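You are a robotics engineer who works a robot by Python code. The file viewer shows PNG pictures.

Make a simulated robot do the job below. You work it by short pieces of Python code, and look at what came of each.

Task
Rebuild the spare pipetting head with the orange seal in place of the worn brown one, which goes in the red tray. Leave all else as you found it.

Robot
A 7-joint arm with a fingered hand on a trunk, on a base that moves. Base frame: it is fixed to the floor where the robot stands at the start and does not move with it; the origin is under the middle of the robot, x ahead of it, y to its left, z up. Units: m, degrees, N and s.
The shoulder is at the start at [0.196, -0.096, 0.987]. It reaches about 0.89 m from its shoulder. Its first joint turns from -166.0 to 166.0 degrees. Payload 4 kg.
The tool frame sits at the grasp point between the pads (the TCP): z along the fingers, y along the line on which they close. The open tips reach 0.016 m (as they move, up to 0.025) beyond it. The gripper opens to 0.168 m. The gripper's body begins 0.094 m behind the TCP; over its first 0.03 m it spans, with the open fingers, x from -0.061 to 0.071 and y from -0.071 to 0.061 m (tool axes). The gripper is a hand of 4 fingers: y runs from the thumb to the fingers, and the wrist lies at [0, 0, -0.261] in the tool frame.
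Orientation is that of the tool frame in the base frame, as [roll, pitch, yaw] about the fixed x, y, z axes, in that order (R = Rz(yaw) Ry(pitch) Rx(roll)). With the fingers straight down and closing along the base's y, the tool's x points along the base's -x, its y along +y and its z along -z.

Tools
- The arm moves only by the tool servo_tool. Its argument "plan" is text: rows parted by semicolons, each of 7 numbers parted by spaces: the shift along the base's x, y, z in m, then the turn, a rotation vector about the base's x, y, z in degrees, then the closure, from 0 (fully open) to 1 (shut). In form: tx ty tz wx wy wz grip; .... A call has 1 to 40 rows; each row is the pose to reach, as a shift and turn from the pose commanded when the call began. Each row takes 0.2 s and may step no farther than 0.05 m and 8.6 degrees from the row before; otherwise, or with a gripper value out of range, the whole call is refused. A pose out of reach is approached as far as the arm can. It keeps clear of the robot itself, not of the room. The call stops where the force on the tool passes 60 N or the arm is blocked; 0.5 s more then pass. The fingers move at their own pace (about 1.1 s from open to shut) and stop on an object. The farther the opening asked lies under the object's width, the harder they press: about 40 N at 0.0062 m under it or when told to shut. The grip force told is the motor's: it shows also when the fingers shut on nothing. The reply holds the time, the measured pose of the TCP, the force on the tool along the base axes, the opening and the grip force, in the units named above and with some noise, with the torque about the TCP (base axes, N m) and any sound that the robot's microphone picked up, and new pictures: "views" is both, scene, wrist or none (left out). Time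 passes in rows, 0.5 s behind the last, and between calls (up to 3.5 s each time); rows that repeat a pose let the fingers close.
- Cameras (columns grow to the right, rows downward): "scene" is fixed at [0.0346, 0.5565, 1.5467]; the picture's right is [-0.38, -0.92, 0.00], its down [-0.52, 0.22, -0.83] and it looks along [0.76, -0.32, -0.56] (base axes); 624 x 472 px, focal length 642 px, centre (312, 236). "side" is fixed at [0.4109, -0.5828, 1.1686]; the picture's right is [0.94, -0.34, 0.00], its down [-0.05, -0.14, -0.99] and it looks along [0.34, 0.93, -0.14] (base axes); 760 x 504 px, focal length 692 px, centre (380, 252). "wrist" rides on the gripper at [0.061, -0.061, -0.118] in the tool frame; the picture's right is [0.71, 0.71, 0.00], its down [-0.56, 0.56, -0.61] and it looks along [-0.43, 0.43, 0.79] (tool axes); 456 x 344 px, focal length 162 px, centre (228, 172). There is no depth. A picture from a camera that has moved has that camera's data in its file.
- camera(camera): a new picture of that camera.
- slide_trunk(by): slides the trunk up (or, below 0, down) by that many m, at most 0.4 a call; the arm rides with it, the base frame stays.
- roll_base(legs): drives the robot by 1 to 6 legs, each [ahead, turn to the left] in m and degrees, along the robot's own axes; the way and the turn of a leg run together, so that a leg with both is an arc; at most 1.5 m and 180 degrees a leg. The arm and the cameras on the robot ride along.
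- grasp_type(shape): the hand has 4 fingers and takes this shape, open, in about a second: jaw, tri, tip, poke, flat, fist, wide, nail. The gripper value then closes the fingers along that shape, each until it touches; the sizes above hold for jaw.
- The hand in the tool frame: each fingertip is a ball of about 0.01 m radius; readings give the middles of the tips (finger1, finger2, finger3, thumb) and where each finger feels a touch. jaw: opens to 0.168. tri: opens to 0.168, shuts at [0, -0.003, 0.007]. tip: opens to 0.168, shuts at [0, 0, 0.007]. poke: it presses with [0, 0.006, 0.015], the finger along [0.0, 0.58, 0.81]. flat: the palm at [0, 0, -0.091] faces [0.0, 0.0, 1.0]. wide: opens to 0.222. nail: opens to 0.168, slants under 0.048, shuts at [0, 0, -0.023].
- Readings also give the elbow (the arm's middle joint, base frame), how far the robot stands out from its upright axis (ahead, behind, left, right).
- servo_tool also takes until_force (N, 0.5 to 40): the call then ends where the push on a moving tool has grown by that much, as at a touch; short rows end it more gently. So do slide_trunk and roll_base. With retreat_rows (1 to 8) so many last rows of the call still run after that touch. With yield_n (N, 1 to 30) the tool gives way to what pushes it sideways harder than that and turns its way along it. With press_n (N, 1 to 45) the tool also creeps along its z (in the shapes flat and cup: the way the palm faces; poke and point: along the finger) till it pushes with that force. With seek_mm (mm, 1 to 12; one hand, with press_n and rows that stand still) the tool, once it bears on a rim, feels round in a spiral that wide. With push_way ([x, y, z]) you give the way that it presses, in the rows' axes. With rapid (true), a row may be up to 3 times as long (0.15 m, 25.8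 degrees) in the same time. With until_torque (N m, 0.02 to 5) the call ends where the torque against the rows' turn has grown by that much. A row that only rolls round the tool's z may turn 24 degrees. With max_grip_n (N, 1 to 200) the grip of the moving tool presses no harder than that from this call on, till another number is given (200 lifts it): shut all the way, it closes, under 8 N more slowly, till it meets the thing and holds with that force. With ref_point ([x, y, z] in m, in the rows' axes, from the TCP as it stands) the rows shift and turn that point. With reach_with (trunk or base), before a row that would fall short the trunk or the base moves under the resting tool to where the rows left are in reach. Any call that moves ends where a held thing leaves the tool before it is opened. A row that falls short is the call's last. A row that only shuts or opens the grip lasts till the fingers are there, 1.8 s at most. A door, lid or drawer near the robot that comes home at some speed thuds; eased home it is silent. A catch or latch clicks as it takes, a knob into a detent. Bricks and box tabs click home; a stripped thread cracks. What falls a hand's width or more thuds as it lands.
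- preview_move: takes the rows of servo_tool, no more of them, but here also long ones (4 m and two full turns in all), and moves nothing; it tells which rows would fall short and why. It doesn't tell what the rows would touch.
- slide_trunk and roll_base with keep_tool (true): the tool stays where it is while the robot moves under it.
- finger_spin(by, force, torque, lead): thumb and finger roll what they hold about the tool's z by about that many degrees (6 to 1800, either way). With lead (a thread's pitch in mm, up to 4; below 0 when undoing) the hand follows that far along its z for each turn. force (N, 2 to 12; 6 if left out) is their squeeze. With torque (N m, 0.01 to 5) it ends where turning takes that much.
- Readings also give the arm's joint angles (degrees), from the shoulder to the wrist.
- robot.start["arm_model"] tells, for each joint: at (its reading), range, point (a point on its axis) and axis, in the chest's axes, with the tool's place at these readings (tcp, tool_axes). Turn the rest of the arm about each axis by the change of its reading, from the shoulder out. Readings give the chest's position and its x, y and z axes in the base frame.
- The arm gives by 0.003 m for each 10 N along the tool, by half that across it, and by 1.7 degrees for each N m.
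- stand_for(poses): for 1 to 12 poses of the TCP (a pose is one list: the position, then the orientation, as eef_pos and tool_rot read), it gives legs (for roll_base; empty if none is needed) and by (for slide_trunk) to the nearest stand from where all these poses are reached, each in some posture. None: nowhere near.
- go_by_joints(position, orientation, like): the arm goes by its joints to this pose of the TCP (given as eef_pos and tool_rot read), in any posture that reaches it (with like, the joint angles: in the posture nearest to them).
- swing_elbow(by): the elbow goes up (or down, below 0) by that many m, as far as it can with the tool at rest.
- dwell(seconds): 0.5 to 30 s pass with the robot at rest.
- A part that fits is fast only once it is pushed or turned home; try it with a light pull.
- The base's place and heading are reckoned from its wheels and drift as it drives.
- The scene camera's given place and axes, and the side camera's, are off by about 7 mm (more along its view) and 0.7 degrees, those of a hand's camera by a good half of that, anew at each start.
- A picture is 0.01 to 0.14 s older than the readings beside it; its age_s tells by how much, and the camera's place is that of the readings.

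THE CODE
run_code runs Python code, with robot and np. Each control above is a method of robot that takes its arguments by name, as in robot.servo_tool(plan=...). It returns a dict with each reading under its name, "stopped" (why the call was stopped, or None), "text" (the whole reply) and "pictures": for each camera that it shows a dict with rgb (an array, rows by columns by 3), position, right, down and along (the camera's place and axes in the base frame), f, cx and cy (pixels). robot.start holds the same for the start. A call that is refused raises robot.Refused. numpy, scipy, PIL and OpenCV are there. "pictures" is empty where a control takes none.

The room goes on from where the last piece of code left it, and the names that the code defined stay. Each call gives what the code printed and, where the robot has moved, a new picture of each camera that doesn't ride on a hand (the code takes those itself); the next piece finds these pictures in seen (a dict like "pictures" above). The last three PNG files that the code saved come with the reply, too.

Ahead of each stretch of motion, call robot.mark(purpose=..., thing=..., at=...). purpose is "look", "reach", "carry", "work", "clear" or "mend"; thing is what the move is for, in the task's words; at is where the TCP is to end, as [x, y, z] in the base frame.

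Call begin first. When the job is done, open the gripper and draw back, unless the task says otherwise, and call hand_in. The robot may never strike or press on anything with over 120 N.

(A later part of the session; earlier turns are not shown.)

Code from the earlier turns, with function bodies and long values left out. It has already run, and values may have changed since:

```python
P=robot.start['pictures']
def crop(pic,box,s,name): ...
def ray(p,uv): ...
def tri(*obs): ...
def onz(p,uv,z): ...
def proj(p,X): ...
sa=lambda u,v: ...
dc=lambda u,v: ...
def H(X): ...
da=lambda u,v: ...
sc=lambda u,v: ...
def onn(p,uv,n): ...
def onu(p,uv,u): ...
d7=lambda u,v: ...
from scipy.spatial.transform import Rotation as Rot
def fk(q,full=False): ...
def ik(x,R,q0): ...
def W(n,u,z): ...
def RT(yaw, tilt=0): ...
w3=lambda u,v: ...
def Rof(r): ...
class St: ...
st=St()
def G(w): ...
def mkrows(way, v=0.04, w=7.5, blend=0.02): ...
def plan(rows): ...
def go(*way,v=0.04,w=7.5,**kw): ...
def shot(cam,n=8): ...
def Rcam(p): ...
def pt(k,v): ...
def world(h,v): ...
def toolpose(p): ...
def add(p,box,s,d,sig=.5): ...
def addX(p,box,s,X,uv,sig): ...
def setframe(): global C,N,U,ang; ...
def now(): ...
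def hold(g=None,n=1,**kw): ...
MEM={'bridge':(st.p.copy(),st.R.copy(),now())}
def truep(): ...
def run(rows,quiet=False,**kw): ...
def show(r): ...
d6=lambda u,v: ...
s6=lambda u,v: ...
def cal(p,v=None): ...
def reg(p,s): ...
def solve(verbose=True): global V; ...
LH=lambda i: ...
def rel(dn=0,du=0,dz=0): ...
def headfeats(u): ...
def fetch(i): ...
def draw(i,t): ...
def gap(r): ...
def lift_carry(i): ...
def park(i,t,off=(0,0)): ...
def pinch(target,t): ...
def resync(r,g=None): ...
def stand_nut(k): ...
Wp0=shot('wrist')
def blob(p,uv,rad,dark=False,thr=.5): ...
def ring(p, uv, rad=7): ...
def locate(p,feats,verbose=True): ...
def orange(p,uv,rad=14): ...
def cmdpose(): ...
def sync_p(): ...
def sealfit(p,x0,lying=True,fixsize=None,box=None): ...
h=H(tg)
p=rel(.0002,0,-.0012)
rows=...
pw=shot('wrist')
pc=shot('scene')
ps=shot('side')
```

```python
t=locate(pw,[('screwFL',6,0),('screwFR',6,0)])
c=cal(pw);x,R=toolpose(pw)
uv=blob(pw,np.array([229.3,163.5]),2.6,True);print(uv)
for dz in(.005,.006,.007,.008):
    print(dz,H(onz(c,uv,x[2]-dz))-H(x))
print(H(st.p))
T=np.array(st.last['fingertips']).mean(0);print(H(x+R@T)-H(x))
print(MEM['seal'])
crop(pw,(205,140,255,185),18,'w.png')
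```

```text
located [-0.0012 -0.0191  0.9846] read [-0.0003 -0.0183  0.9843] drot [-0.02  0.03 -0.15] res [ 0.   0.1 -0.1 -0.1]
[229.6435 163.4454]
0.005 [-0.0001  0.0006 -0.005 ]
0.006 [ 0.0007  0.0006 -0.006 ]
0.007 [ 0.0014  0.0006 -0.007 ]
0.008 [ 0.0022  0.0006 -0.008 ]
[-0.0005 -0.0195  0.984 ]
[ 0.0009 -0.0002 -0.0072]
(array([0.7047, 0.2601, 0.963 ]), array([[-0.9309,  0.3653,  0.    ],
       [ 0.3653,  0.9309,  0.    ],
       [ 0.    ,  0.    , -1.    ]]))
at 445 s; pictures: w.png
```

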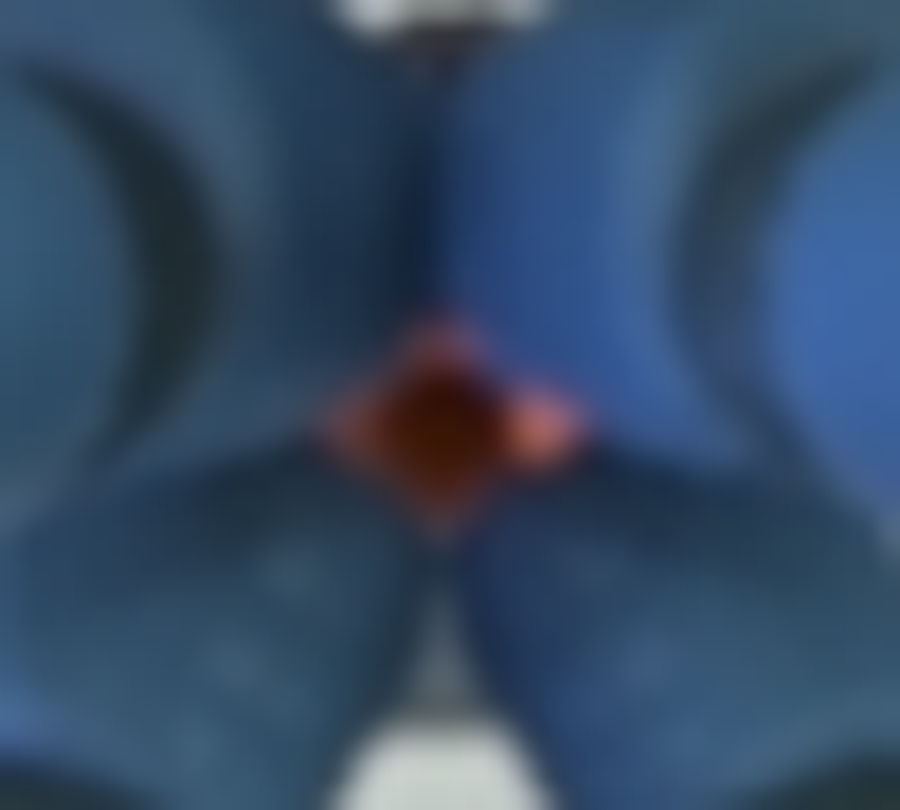

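```python
a=rel(.0001,.0007,-.010);b=a.copy();b[2]=.9625
r=go((a,None,None,.006),(b,None,None,.002),until_force=2.5)
pw=shot('wrist');ps=shot('side')
t=locate(pw,[('screwFL',6,0),('screwFR',6,0)])
crop(pw,(190,120,270,200),11,'w.png');crop(ps,(330,275,420,355),11,'s.png')
```

```text
t 447.6 H [ 0.0003 -0.0177  0.9665] cmd [-0.0004 -0.0188  0.9665] rot err [0.1 0.1 0. ] F [0.  0.3 1.7] T [-0.01  0.05  0.  ] open 0.0076 gf 6.3
   tips [[0.0126, 0.0001, 0.0064], [-0.0005, 0.0139, 0.0077], [-0.014, 0.0, 0.0072], [-0.0006, -0.0125, 0.0076]] q [-28.  81.  25.  86.  -3.  68. -78.] chest 1.0699
   > touch: [[0.0062, 0.001, 0.0075], [-0.0012, 0.0072, 0.0068], [-0.007, -0.0007, 0.0064], [0.0013, -0.0061, 0.0075]]
   > stopped in row 9: the force on the tool changed by as much as was asked; the commanded pose now lies on the row's line, as far along as the tool got
located [-0.0003 -0.0185  0.9669] read [ 0.0003 -0.0177  0.9665] drot [-0.    0.03 -0.2 ] res [ 0.   0.1 -0.1 -0.2]
at 448 s; pictures: scene, side, w.png, s.png
```

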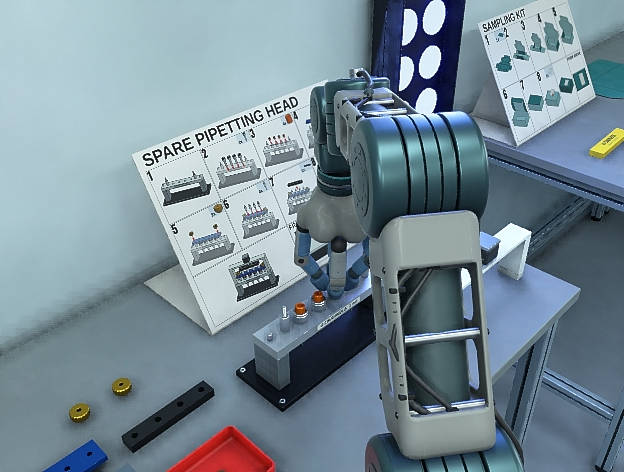

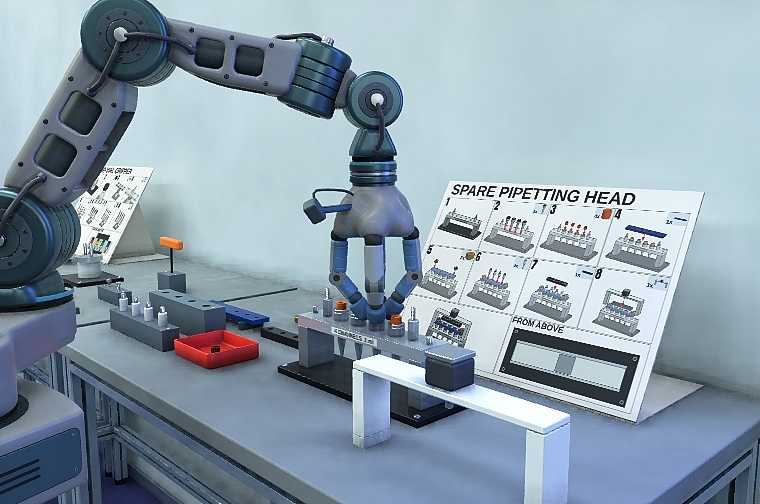

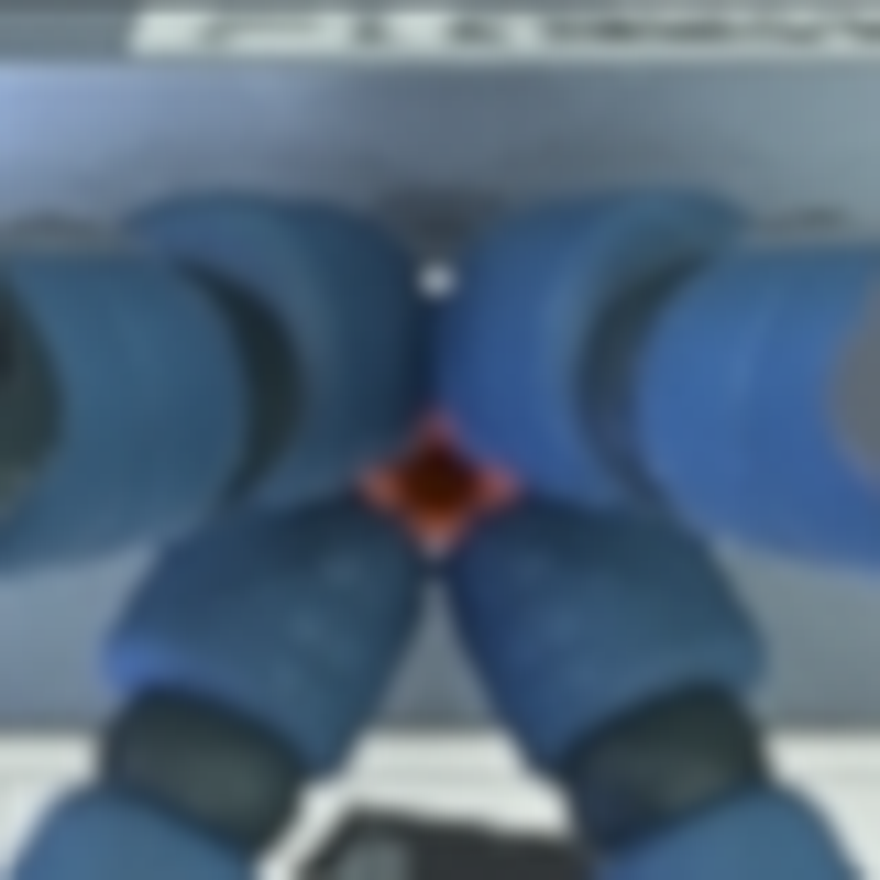

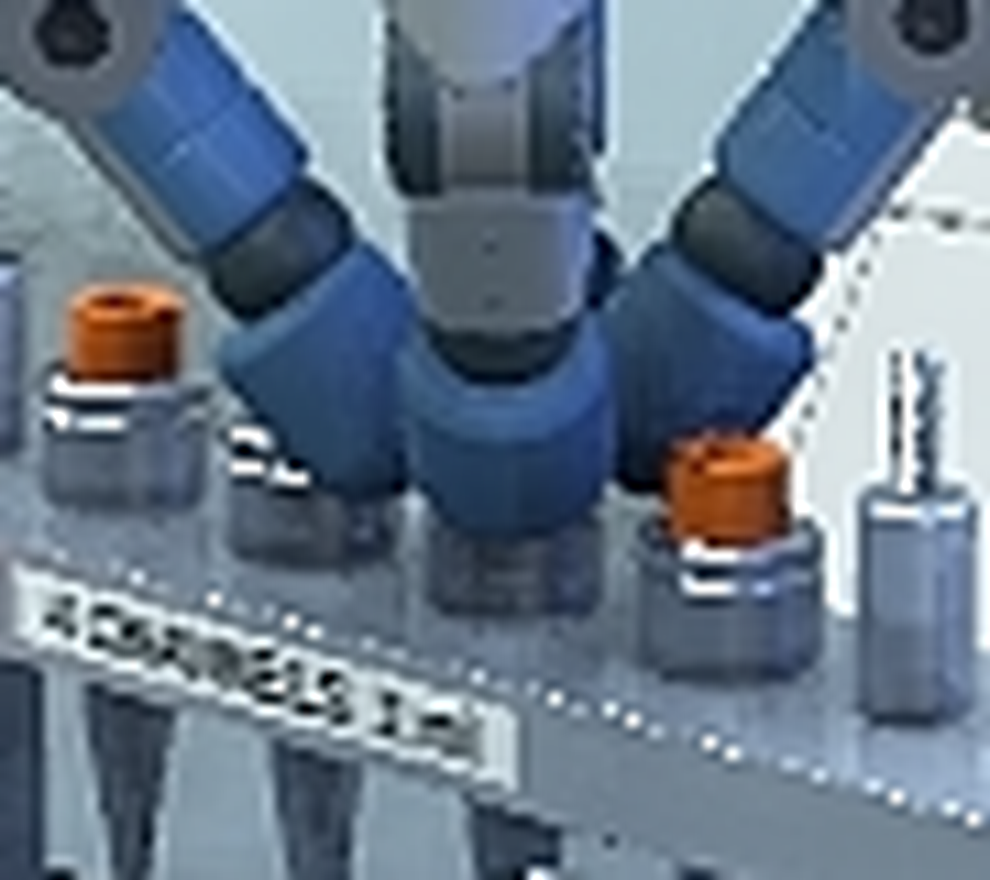

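```python
p=rel(0,0,-.0015)
r=run([(p,st.R,1.),(p,st.R,1.)])
robot.mark(purpose='clear',thing='orange seal',at=list(map(float,W(0,-.018,1.0))))
r=run([(p,st.R,G(.030))]+mkrows([(W(-.0004,-.0188,1.0),RT(-45),G(.030))],v=.02)[0:0],quiet=True)
r=go((W(-.0004,-.0188,1.002),RT(-45),None),v=.02)
pw=shot('wrist');ps=shot('side')
crop(pw,(150,100,310,200),6,'w.png');crop(ps,(320,285,425,355),10,'s.png')
```

```text
t 448.6 H [ 0.0001 -0.0177  0.9661] cmd [-0.0004 -0.0188  0.965 ] rot err [0.1 0.1 0.1] F [-0.4  1.1  2.5] T [-0.01  0.02  0.  ] open 0.0077 gf 6.3
   tips [[0.0126, 0.0001, 0.0064], [-0.0005, 0.0139, 0.0077], [-0.014, 0.0, 0.0072], [-0.0006, -0.0125, 0.0076]] q [-28.  81.  25.  86.  -3.  68. -78.] chest 1.0699
   > touch: [[0.0068, 0.001, 0.0065], [-0.0007, 0.0069, 0.0068], [-0.0069, -0.001, 0.0063], [0.001, -0.0064, 0.0082]]
t 450.8 H [ 0.0016 -0.0172  1.0022] cmd [-0.0004 -0.0188  1.002 ] rot err [ 0.1 -0.1  0. ] F [-0.2 -0.1  0.6] T [ 0.02 -0.01  0.01] open 0.0304 gf 0.1
   tips [[0.0256, 0.0007, 0.006], [0.0001, 0.025, 0.0065], [-0.0233, -0.0002, 0.0065], [-0.0007, -0.0253, 0.0066]] q [-25.  77.  23.  81.  -0.  76. -80.] chest 1.0699
at 451 s; pictures: scene, side, w.png, s.png
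```

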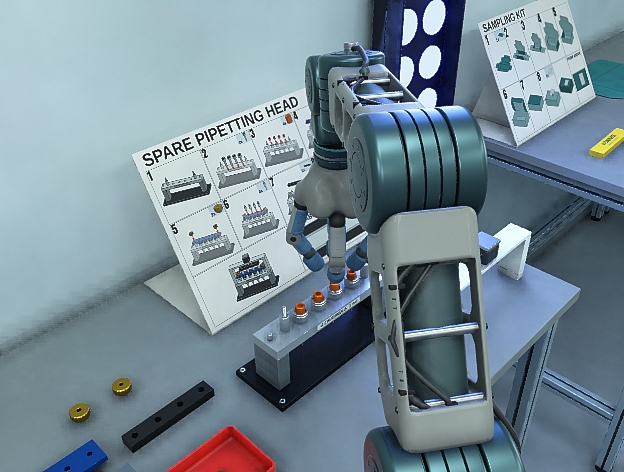

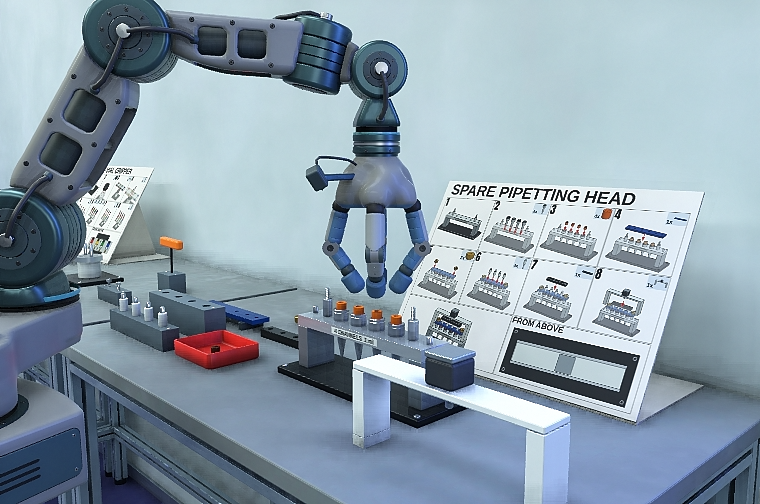

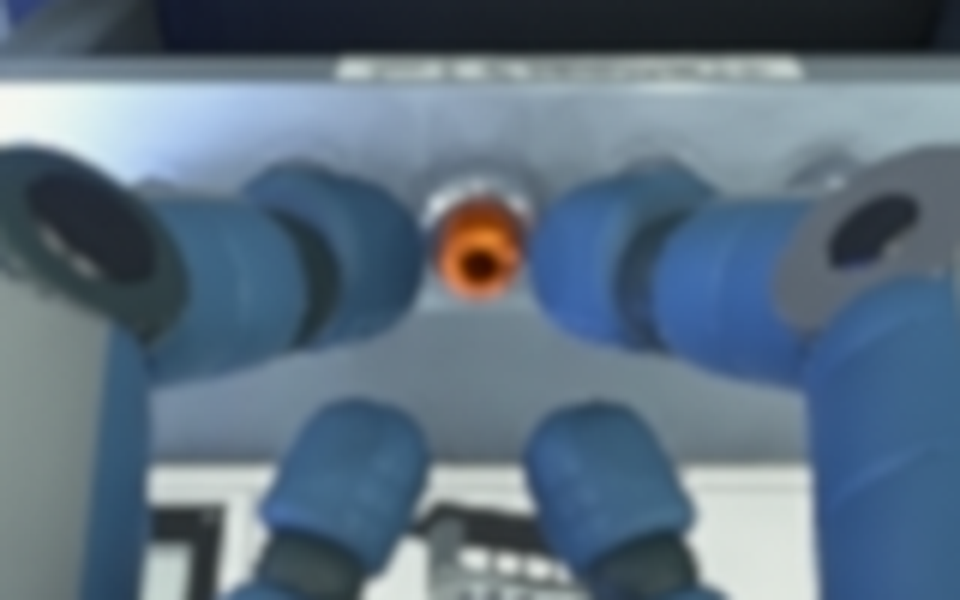

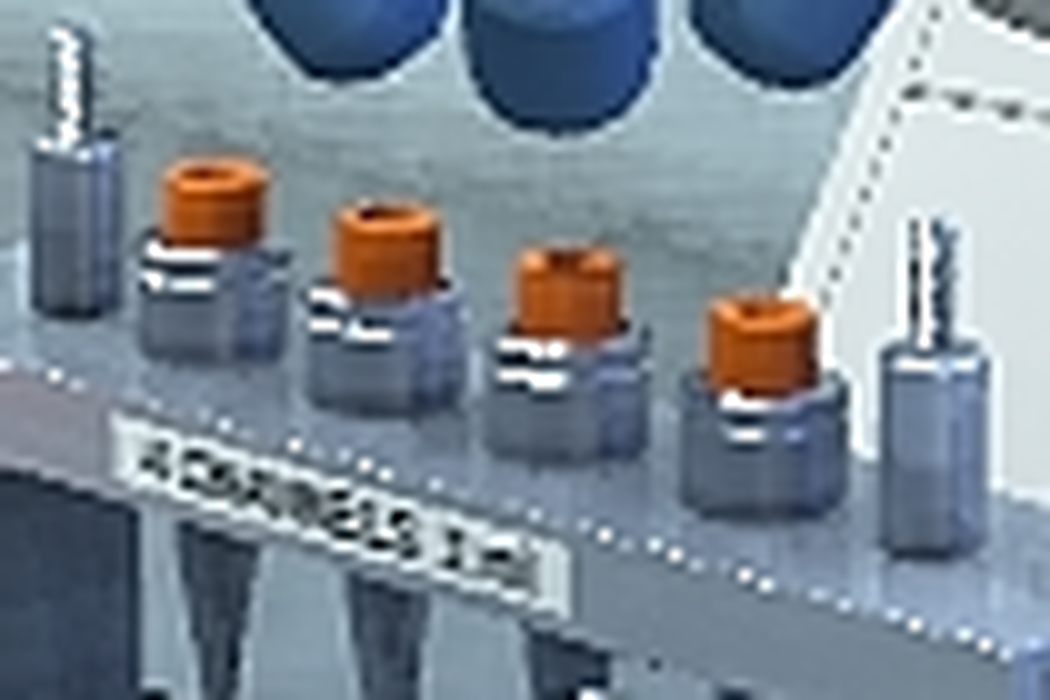

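```python
for k,v in MEM.items():
    try: print(k,H(v[0]).round(4),np.degrees(Rot.from_matrix(v[1]@RT(0).T).as_rotvec()).round(1))
    except Exception as e: print(k,v)
P,Rp=MEM['plate_park'];h=H(P)
robot.mark(purpose='reach',thing='blue plate',at=list(map(float,P)))
rows=mkrows([(W(.005,.06,1.015),None,None),(W(h[0],h[1]-.04,.98),Rp,G(.072)),(W(h[0],h[1],.945),None,None,.03),(W(h[0],h[1],.905),None,None,.025)],v=.045)
print(robot.preview_move(plan=plan(rows))['text'][:30],len(rows))
r=run(rows)
pw=shot('wrist');ps=shot('side')
crop(pw,(0,0,456,344),2.2,'w.png');crop(ps,(130,220,330,370),5,'s.png')
crop(Wp0,(0,0,456,344),2.2,'w0.png')
```

```text
bridge [ 0.001  -0.0001  1.05  ] [ 0.   0.  -0.1]
bridge_park [-0.1093 -0.24    0.966 ] [ 0.   0.  -0.1]
yoke [ 0.001  -0.0001  1.0067] [  0.    0.  -45.1]
yoke_park [0.0513 0.2499 0.8676] [  0.    0.  -45.1]
pl1 [-0.0008  0.053   0.987 ] [  0.   0. -73.]
park1 [-0.1102  0.3732  0.903 ] [  0.   0. -73.]
pl2 [-0.0003  0.0167  0.9872] [  0.   0. -73.]
park2 [-0.1104  0.4246  0.9008] [  0.   0. -73.]
pl3 [-0.     -0.0191  0.9872] [  0.   0. -73.]
park3 [-0.1106  0.474   0.9023] [  0.   0. -73.]
pl4 [ 0.0001 -0.0547  0.9872] [  0.   0. -73.]
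park4 [-0.111   0.5233  0.903 ] [  0.   0. -73.]
nutL_park [0.14  0.27  0.868] [ -0.  -0. -90.]
nutR_park [0.14   0.335  0.8677] [ -0.  -0. -90.]
plate [0.     0.     0.9698] [  0.   0. -45.]
plate_park [0.06   0.447  0.8735] [  0.   0. -45.]
seal [-0.    -0.018  0.963] [  0.   0. -45.]
Traceback (most recent call last):
  File "code82", line 4, in <module>
    P,Rp=MEM['plate_park'];h=H(P)
    ^^^^
ValueError: too many values to unpack (expected 2)
at 451 s; pictures: none, as the robot has not moved
```

```python
print(MEM['plate_park'][2:],MEM['plate'][2:])
P,Rp=MEM['plate_park'][:2];h=H(P)
robot.mark(purpose='reach',thing='blue plate',at=list(map(float,P)))
rows=mkrows([(W(.005,.06,1.015),None,None),(W(h[0],h[1]-.04,.98),Rp,G(.072)),(W(h[0],h[1],.945),None,None,.03),(W(h[0],h[1],.905),None,None,.025)],v=.045)
print(robot.preview_move(plan=plan(rows))['text'][:30],len(rows))
r=run(rows)
pw=shot('wrist');ps=shot('side')
crop(pw,(0,0,456,344),2.2,'w.png');crop(ps,(130,220,330,370),5,'s.png')
crop(Wp0,(0,0,456,344),2.2,'w0.png')
```

```text
((array([0.0603, 0.4497, 0.8735]), array([-0.35, -0.1 , -0.13])),) ()
every row is in reach
fingerti 14
t 454.0 H [0.0605 0.4471 0.9038] cmd [0.06  0.447 0.905] rot err [ 0.1 -0.2 -0.1] F [ 0.6 -0.6  0.1] T [-0.04 -0.01  0.01] open 0.071 gf 0.0
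   tips [[0.0451, 0.0002, 0.0068], [-0.0004, 0.0452, 0.0072], [-0.0461, 0.0002, 0.0077], [-0.001, -0.0447, 0.0066]] q [-47.  42.  46.  64.   0.  70. -23.] chest 1.0701
at 454 s; pictures: scene, side, w.png, s.png, w0.png
```

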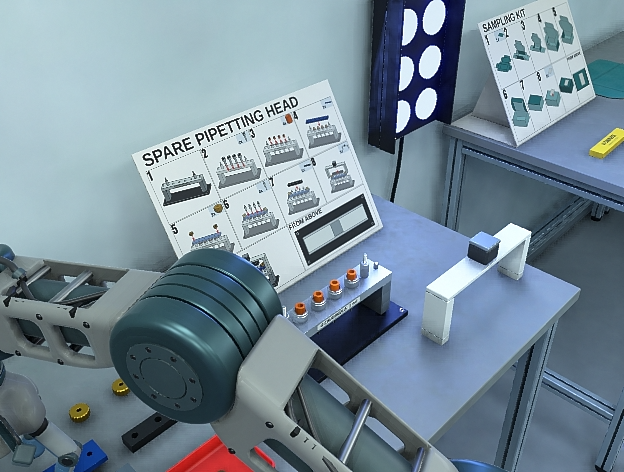

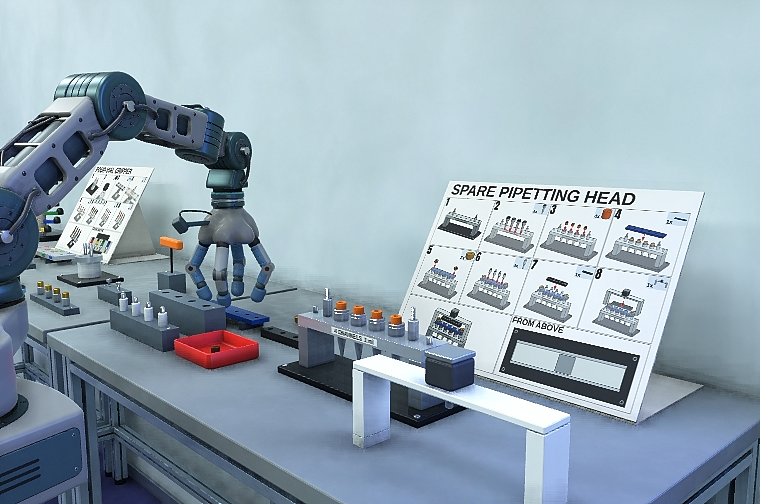

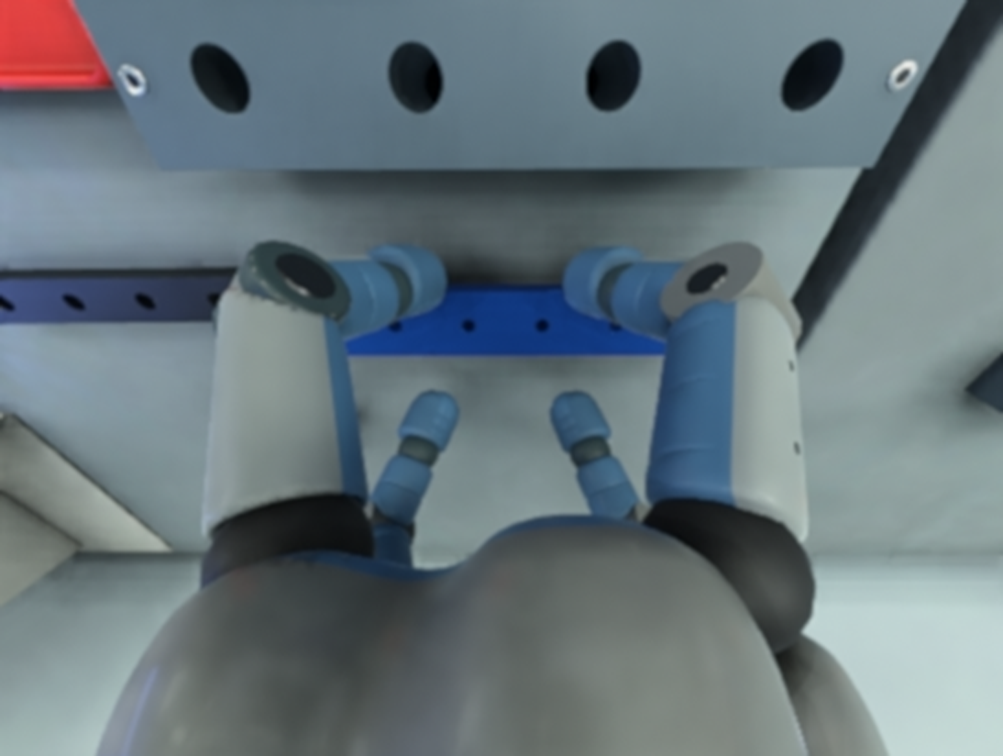

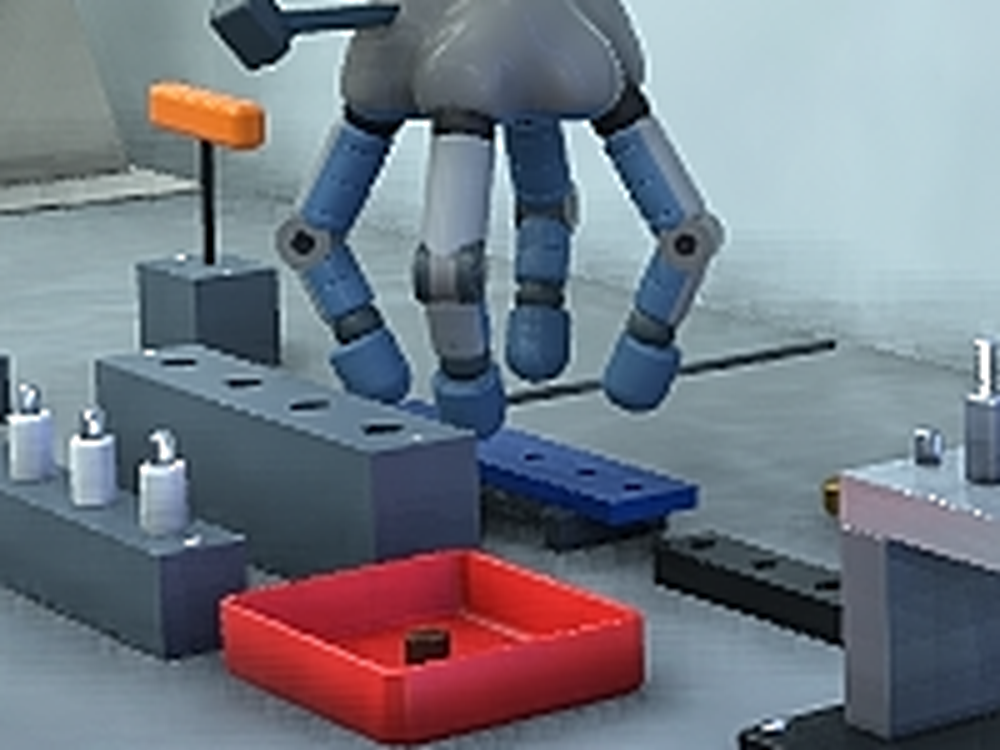

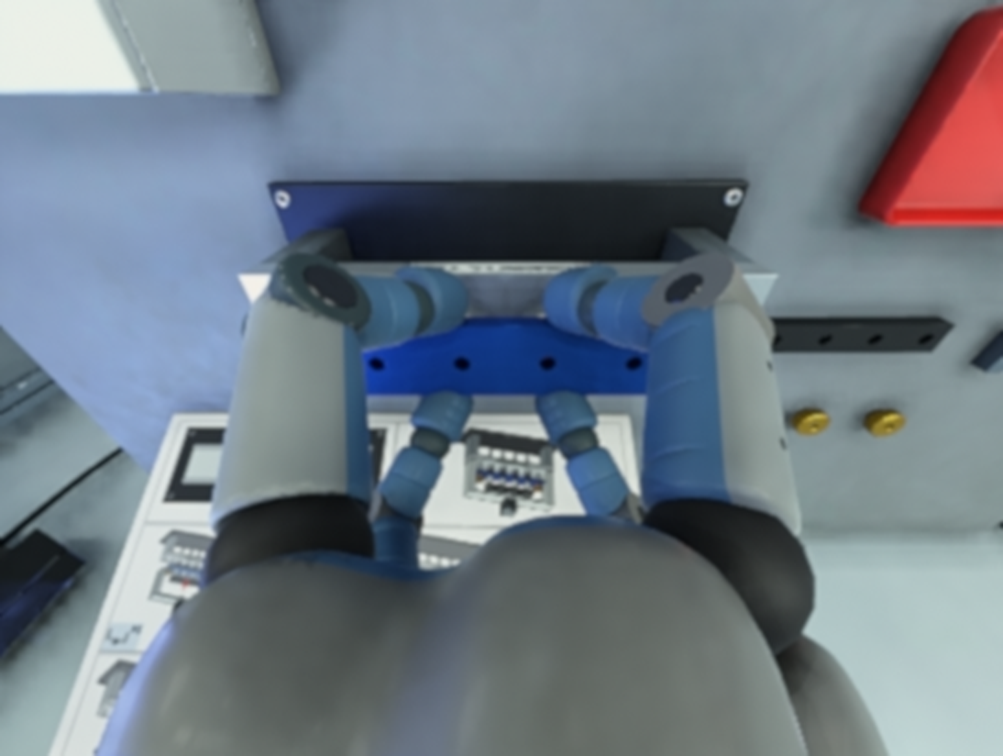

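```python
def holes(p,uvs,z,rad=3.5):
    c=cal(p);x,R=toolpose(p);out=[]
    for uv in uvs:
        b=blob(p,np.array(uv,float),rad,True);out.append(H(onz(c,b,z))-H(x));print(b.round(2),out[-1])
    return np.array(out)
print('seat');A=holes(Wp0,[(376/2.2,363/2.2),(461/2.2,363/2.2),(548/2.2,363/2.2),(633/2.2,363/2.2)],toolpose(Wp0)[0][2]-.0025)
print('now');B=holes(pw,[(468/2.2,326/2.2),(542/2.2,326/2.2)],.871)
print(H(toolpose(pw)[0]),H(toolpose(Wp0)[0]))
print(locate(Wp0,[('screwFL',6,0),('screwFR',6,0)]))
```

```text
seat
[171.3 165.7] [ 0.0007 -0.0537 -0.0025]
[210.07 165.62] [ 0.0005 -0.0176 -0.0025]
[249.09 165.47] [ 0.0002  0.0185 -0.0025]
[288.32 165.34] [-0.0001  0.0544 -0.0025]
now
[213.07 148.22] [-0.0005 -0.0171 -0.0328]
[246.54 148.17] [-0.0005  0.0186 -0.0328]
[0.0605 0.4471 0.9038] [0.0007 0.0023 0.9709]
located [-0.0003  0.0001  0.971 ] read [0.0007 0.0023 0.9709] drot [-0.1  -0.01 -0.09] res [-0.1  0.  -0.1 -0.1]
[-0.0003  0.0001  0.971 ]
at 454 s; pictures: none, as the robot has not moved
```

```python
p=rel(-.0006,.0003,0);p[2]=.8738
r=go((p,None,None),v=.015,until_force=None) if False else go((p,None,None),v=.015)
r=run([(p,st.R,1.),(p,st.R,1.)],max_grip_n=20)
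pw=shot('wrist')
A2=holes(pw,[(376/2.2,363/2.2),(461/2.2,363/2.2),(548/2.2,363/2.2),(633/2.2,363/2.2)],toolpose(pw)[0][2]-.0025)
crop(pw,(0,0,456,344),2.2,'w.png')
```

```text
t 455.2 H [0.0603 0.4485 0.873 ] cmd [0.0594 0.4473 0.8738] rot err [ 0.1 -0.1 -0.1] F [ 0.7 -0.4 -0.5] T [-0.04 -0.05  0.  ] open 0.071 gf 0.0
   tips [[0.0451, 0.0002, 0.0068], [-0.0004, 0.0452, 0.0072], [-0.0461, 0.0002, 0.0077], [-0.001, -0.0447, 0.0066]] q [-48.  43.  48.  67.   0.  66. -23.] chest 1.0701
t 456.6 H [0.0595 0.4477 0.8727] cmd [0.0594 0.4473 0.8738] rot err [ 0.1 -0.1 -0.1] F [ 0.9 -0.5  0.2] T [-0.04 -0.01 -0.01] open 0.0545 gf 19.8
   tips [[0.0347, 0.0005, 0.0065], [-0.0003, 0.0335, 0.0061], [-0.034, -0.0006, 0.006], [-0.0002, -0.0351, 0.0067]] q [-48.  43.  48.  67.   0.  65. -23.] chest 1.07
   > mean force: [0.12, 0.24, 0.09]
   > touch: [[0.0317, 0.0045, 0.006], [0.0041, 0.0289, 0.006], [-0.0301, -0.0038, 0.0057], [-0.0027, -0.0301, 0.0061]]
[170.94 166.34] [ 0.0013 -0.054  -0.0025]
[210.15 166.16] [ 0.0011 -0.0175 -0.0025]
[249.61 166.17] [ 0.0011  0.0191 -0.0025]
[288.93 165.93] [ 0.0008  0.0553 -0.0025]
at 457 s; pictures: scene, side, w.png
```

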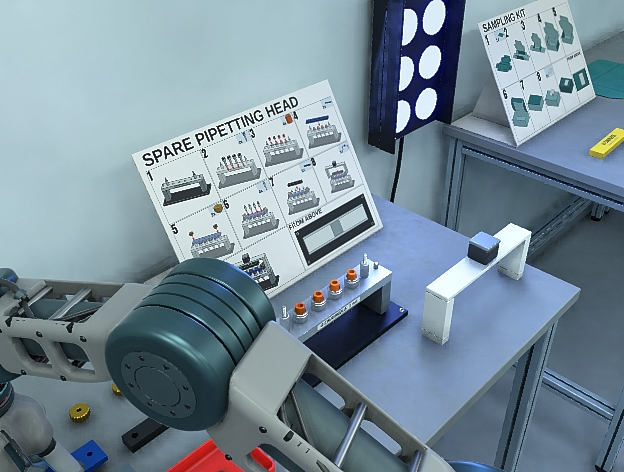

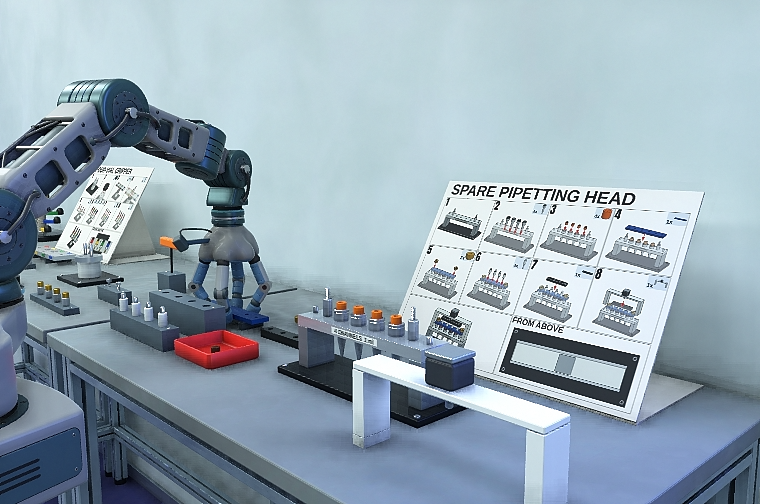

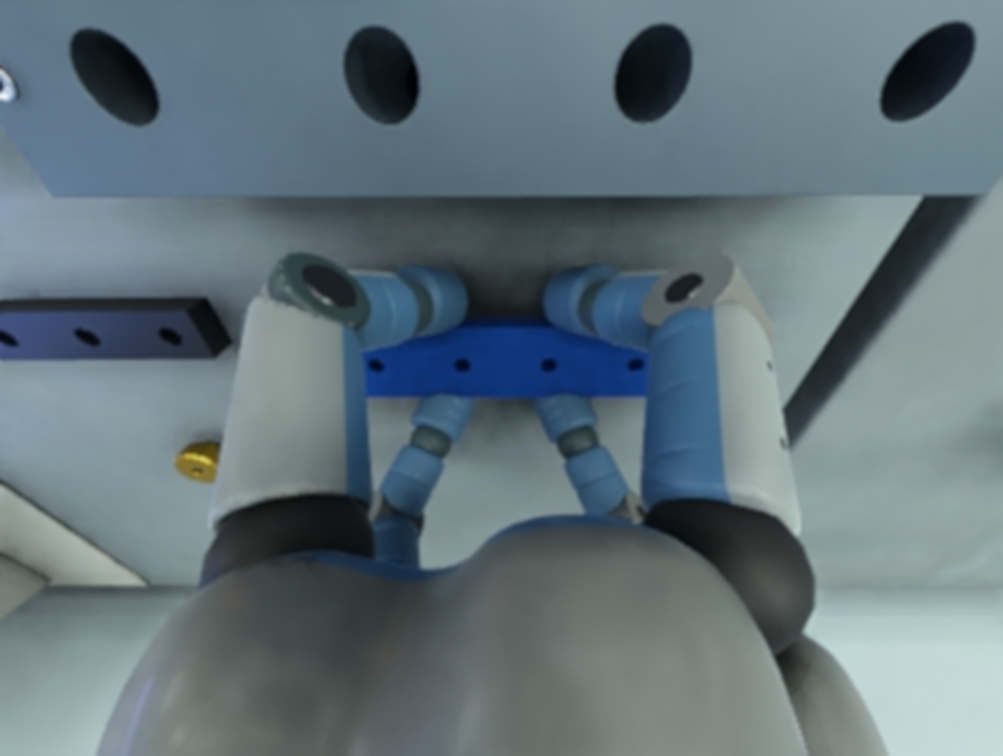

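```python
robot.mark(purpose='carry',thing='blue plate',at=list(map(float,W(0,0,.969))))
rows=mkrows([(rel(0,0,.03),None,None,.015),(W(.055,.40,.965),None,None),(W(.03,.26,1.012),None,None),(W(0,.02,1.012),None,None),(W(-.0002,-.0008,1.003),None,None,.02),(W(-.0002,-.0008,.991),None,None,.012)],v=.04)
print(robot.preview_move(plan=plan(rows))['text'][:30],len(rows))
r=run(rows)
pw=shot('wrist');ps=shot('side');pc=shot('scene')
t=locate(pw,[('screwFL',6,0),('screwFR',6,0)])
A2=holes(pw,[(376/2.2,365/2.2),(461/2.2,365/2.2),(548/2.2,365/2.2),(635/2.2,365/2.2)],toolpose(pw)[0][2]-.0013)
crop(pw,(0,0,456,344),2.2,'w.png');crop(ps,(305,270,445,360),7.5,'s.png');crop(pc,(250,230,400,350),7,'c.png')
```

```text
every row is in reach
fingerti 17
t 460.5 H [0.0005 0.0001 0.9905] cmd [-0.0002 -0.0008  0.991 ] rot err [-0.   0.  -0.1] F [-1.5 -0.2  0.2] T [0. 0. 0.] open 0.0543 gf 19.5
   tips [[0.0347, 0.0005, 0.0065], [-0.0003, 0.0335, 0.0061], [-0.034, -0.0006, 0.006], [0.0003, -0.0337, 0.0054]] q [-25.  75.  21.  86.   0.  73. -78.] chest 1.0687
   > touch: [[0.0302, 0.0039, 0.0059], [0.0044, 0.0295, 0.0068], [-0.0305, -0.0039, 0.006], [-0.0038, -0.0298, 0.0051]]
located [ 0.     -0.0007  0.9906] read [0.0005 0.0001 0.9905] drot [ 0.    0.03 -0.34] res [-0.   0.3 -0.1 -0.3]
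[170.92 166.69] [ 0.0009 -0.0536 -0.0013]
[209.74 167.23] [ 0.0014 -0.0178 -0.0013]
[249.47 166.9 ] [ 0.001   0.0188 -0.0013]
[289.17 166.42] [ 0.0004  0.0551 -0.0013]
at 461 s; pictures: scene, side, w.png, s.png, c.png
```

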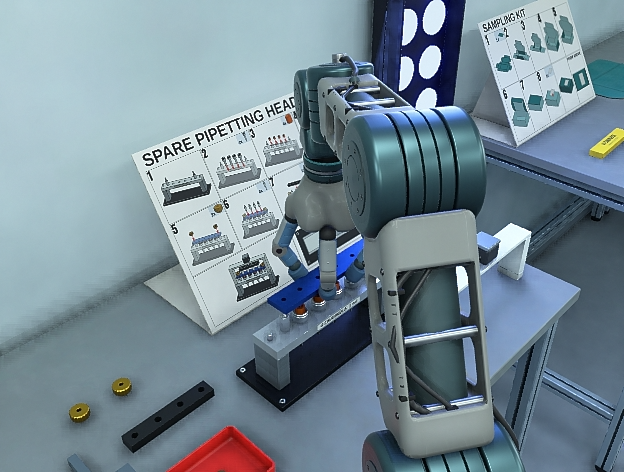

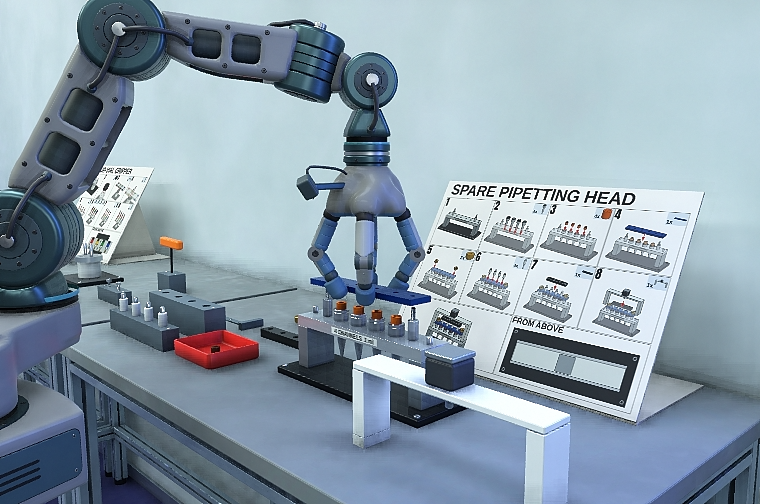

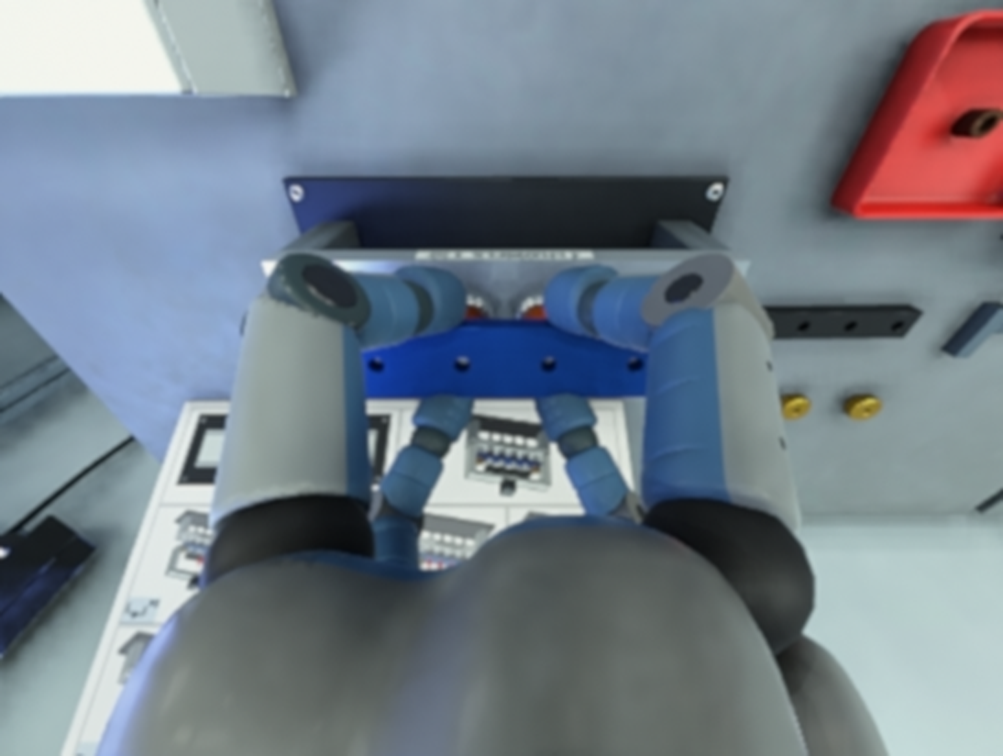

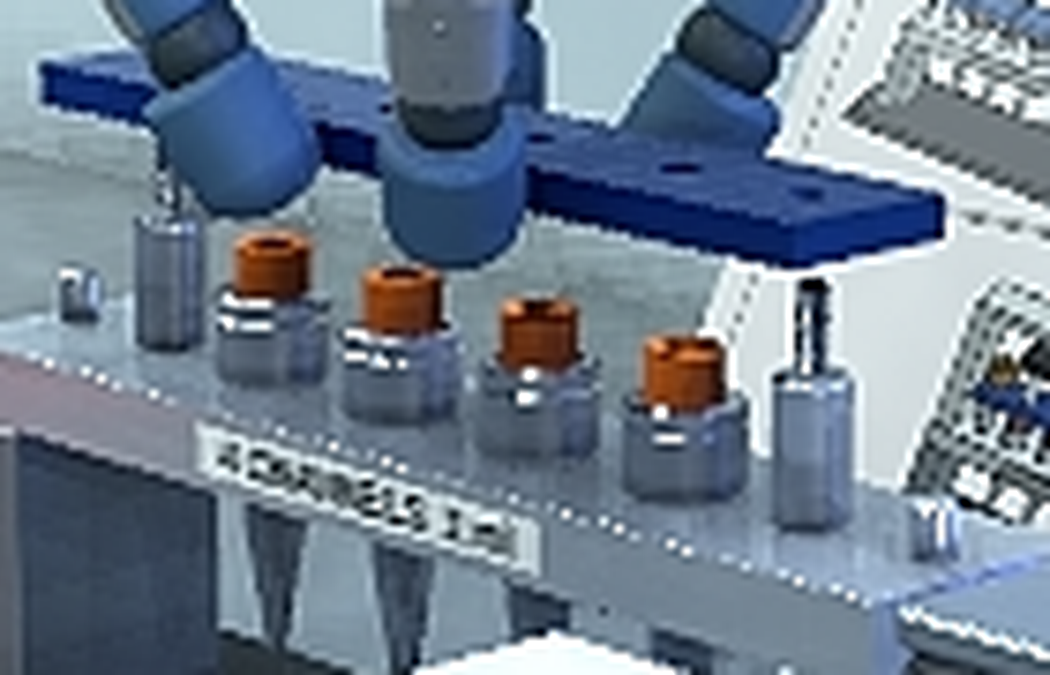

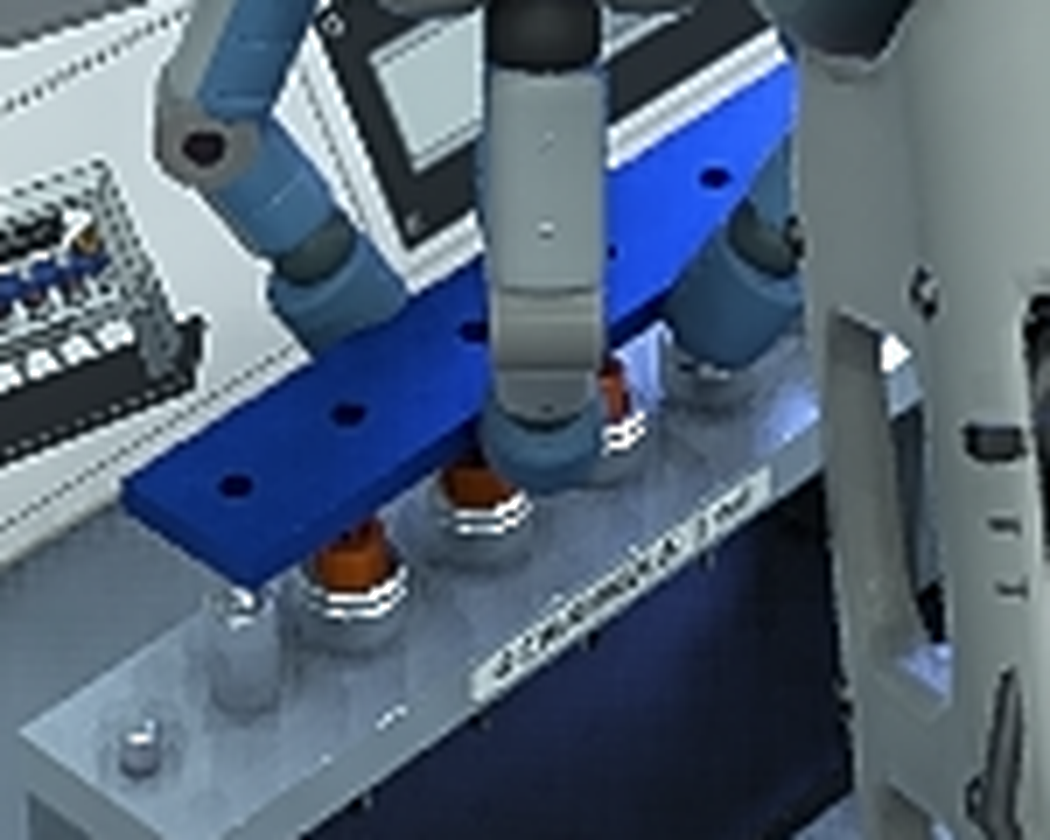

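```python
a=rel(-.0002,.0005,-.002);b=a.copy();b[2]=.966
r=go((a,None,None,.003),(b,None,None,.003),until_force=4)
pw=shot('wrist');ps=shot('side');pc=shot('scene')
t=locate(pw,[('screwFL',6,0),('screwFR',6,0)])
crop(ps,(305,270,445,360),7.5,'s.png');crop(pc,(250,230,400,350),7,'c.png')
```

```text
t 463.2 H [-0.0013  0.0009  0.9676] cmd [-0.0004 -0.0003  0.9676] rot err [-0.   0.1  0. ] F [0.4 0.2 0.6] T [ 0.04 -0.01 -0.04] open 0.0544 gf 19.7
   tips [[0.0347, 0.0005, 0.0065], [-0.0003, 0.0335, 0.0061], [-0.034, -0.0006, 0.006], [-0.0003, -0.0347, 0.0068]] q [-26.  76.  23.  88.   0.  69. -78.] chest 1.0687
   > touch: [[0.0299, 0.0046, 0.0065], [0.0039, 0.0283, 0.0063], [-0.0295, -0.0042, 0.0062], [-0.0038, -0.0298, 0.0057]]
   > stopped in row 10: the force on the tool changed by as much as was asked; the commanded pose now lies on the row's line, as far along as the tool got
located [-0.0003  0.0002  0.9689] read [-0.0013  0.0009  0.9676] drot [ 0.01 -0.01 -0.22] res [ 0.   0.2 -0.1 -0.1]
at 463 s; pictures: scene, side, s.png, c.png
```

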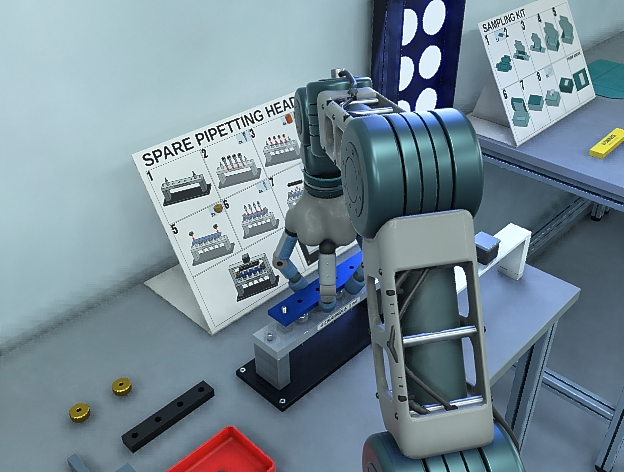

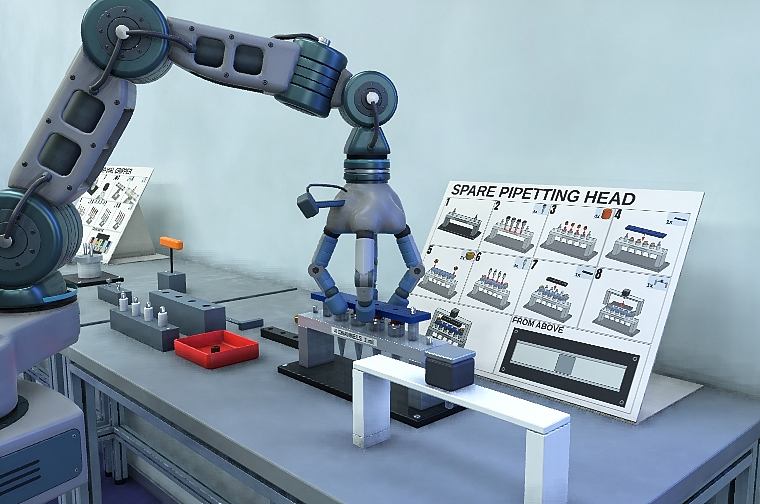

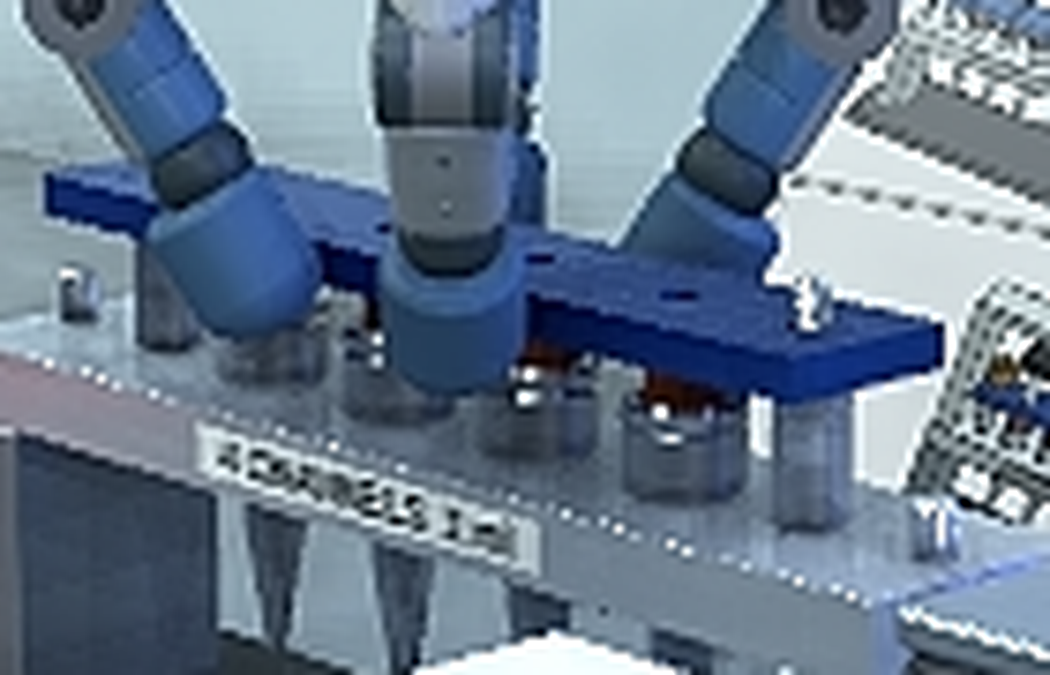

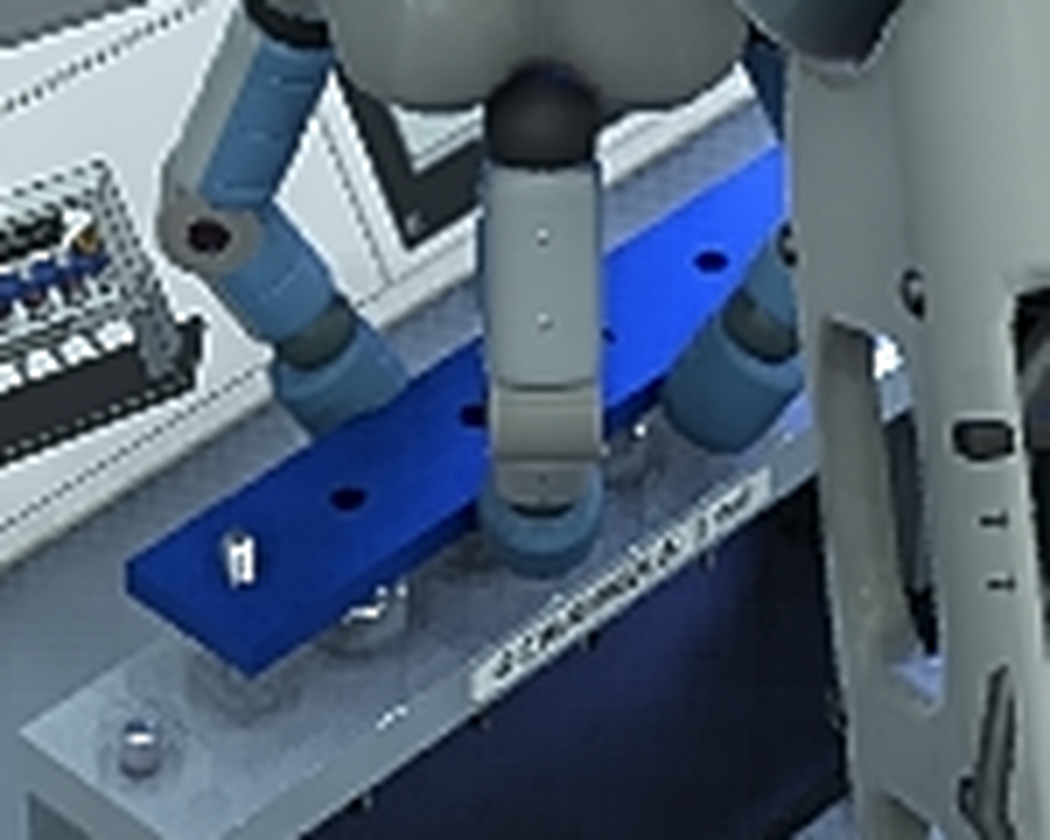

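```python
robot.mark(purpose='clear',thing='blue plate',at=list(map(float,W(0,0,1.01))))
r=hold(G(.072),1,quiet=True)
r=go((W(0,0,1.005),None,None),v=.022,quiet=True)
robot.mark(purpose='reach',thing='brass thumb nut',at=list(map(float,W(.141,.271,.868))))
rows=mkrows([(W(.02,.10,1.015),RT(-60),None),(W(.11,.25,.99),RT(-85),None),(W(.1405,.271,.95),RT(-90),None,.03)],v=.045)
print(robot.preview_move(plan=plan(rows))['text'][:30],len(rows))
r=run(rows)
r=robot.grasp_type(shape='tip');st.g=0;st.last=r;show(r)
pw=shot('wrist');ps=shot('side')
crop(pw,(0,0,456,344),2.2,'w.png');crop(ps,(305,270,445,360),7.5,'s.png')
```

```text
every row is in reach
fingerti 10
t 468.0 H [0.1419 0.2727 0.9502] cmd [0.1405 0.271  0.95  ] rot err [ 0.2  0.3 -0.2] F [0.5 0.4 0.9] T [ 0.03 -0.05  0.  ] open 0.0718 gf 0.0
   tips [[0.0463, 0.0001, 0.0076], [-0.0001, 0.0455, 0.0057], [-0.0459, 0.0006, 0.0053], [0.0005, -0.0453, 0.0066]] q [-30.  43.  45.  56.  -2.  79.   6.] chest 1.0695
t 468.9 H [0.1419 0.2729 0.9501] cmd [0.1405 0.271  0.95  ] rot err [ 0.3  0.3 -0.1] F [ 0.   0.1 -0.2] T [-0.01 -0.01  0.02] open 0.1659 gf 0.0
   tips [[0.1171, 0.0002, -0.0071], [0.0001, 0.0919, 0.0067], [-0.12, -0.0003, -0.0086], [0.0004, -0.092, 0.0064]] q [-30.  43.  45.  56.  -2.  79.   6.] chest 1.0695
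at 469 s; pictures: scene, side, w.png, s.png
```

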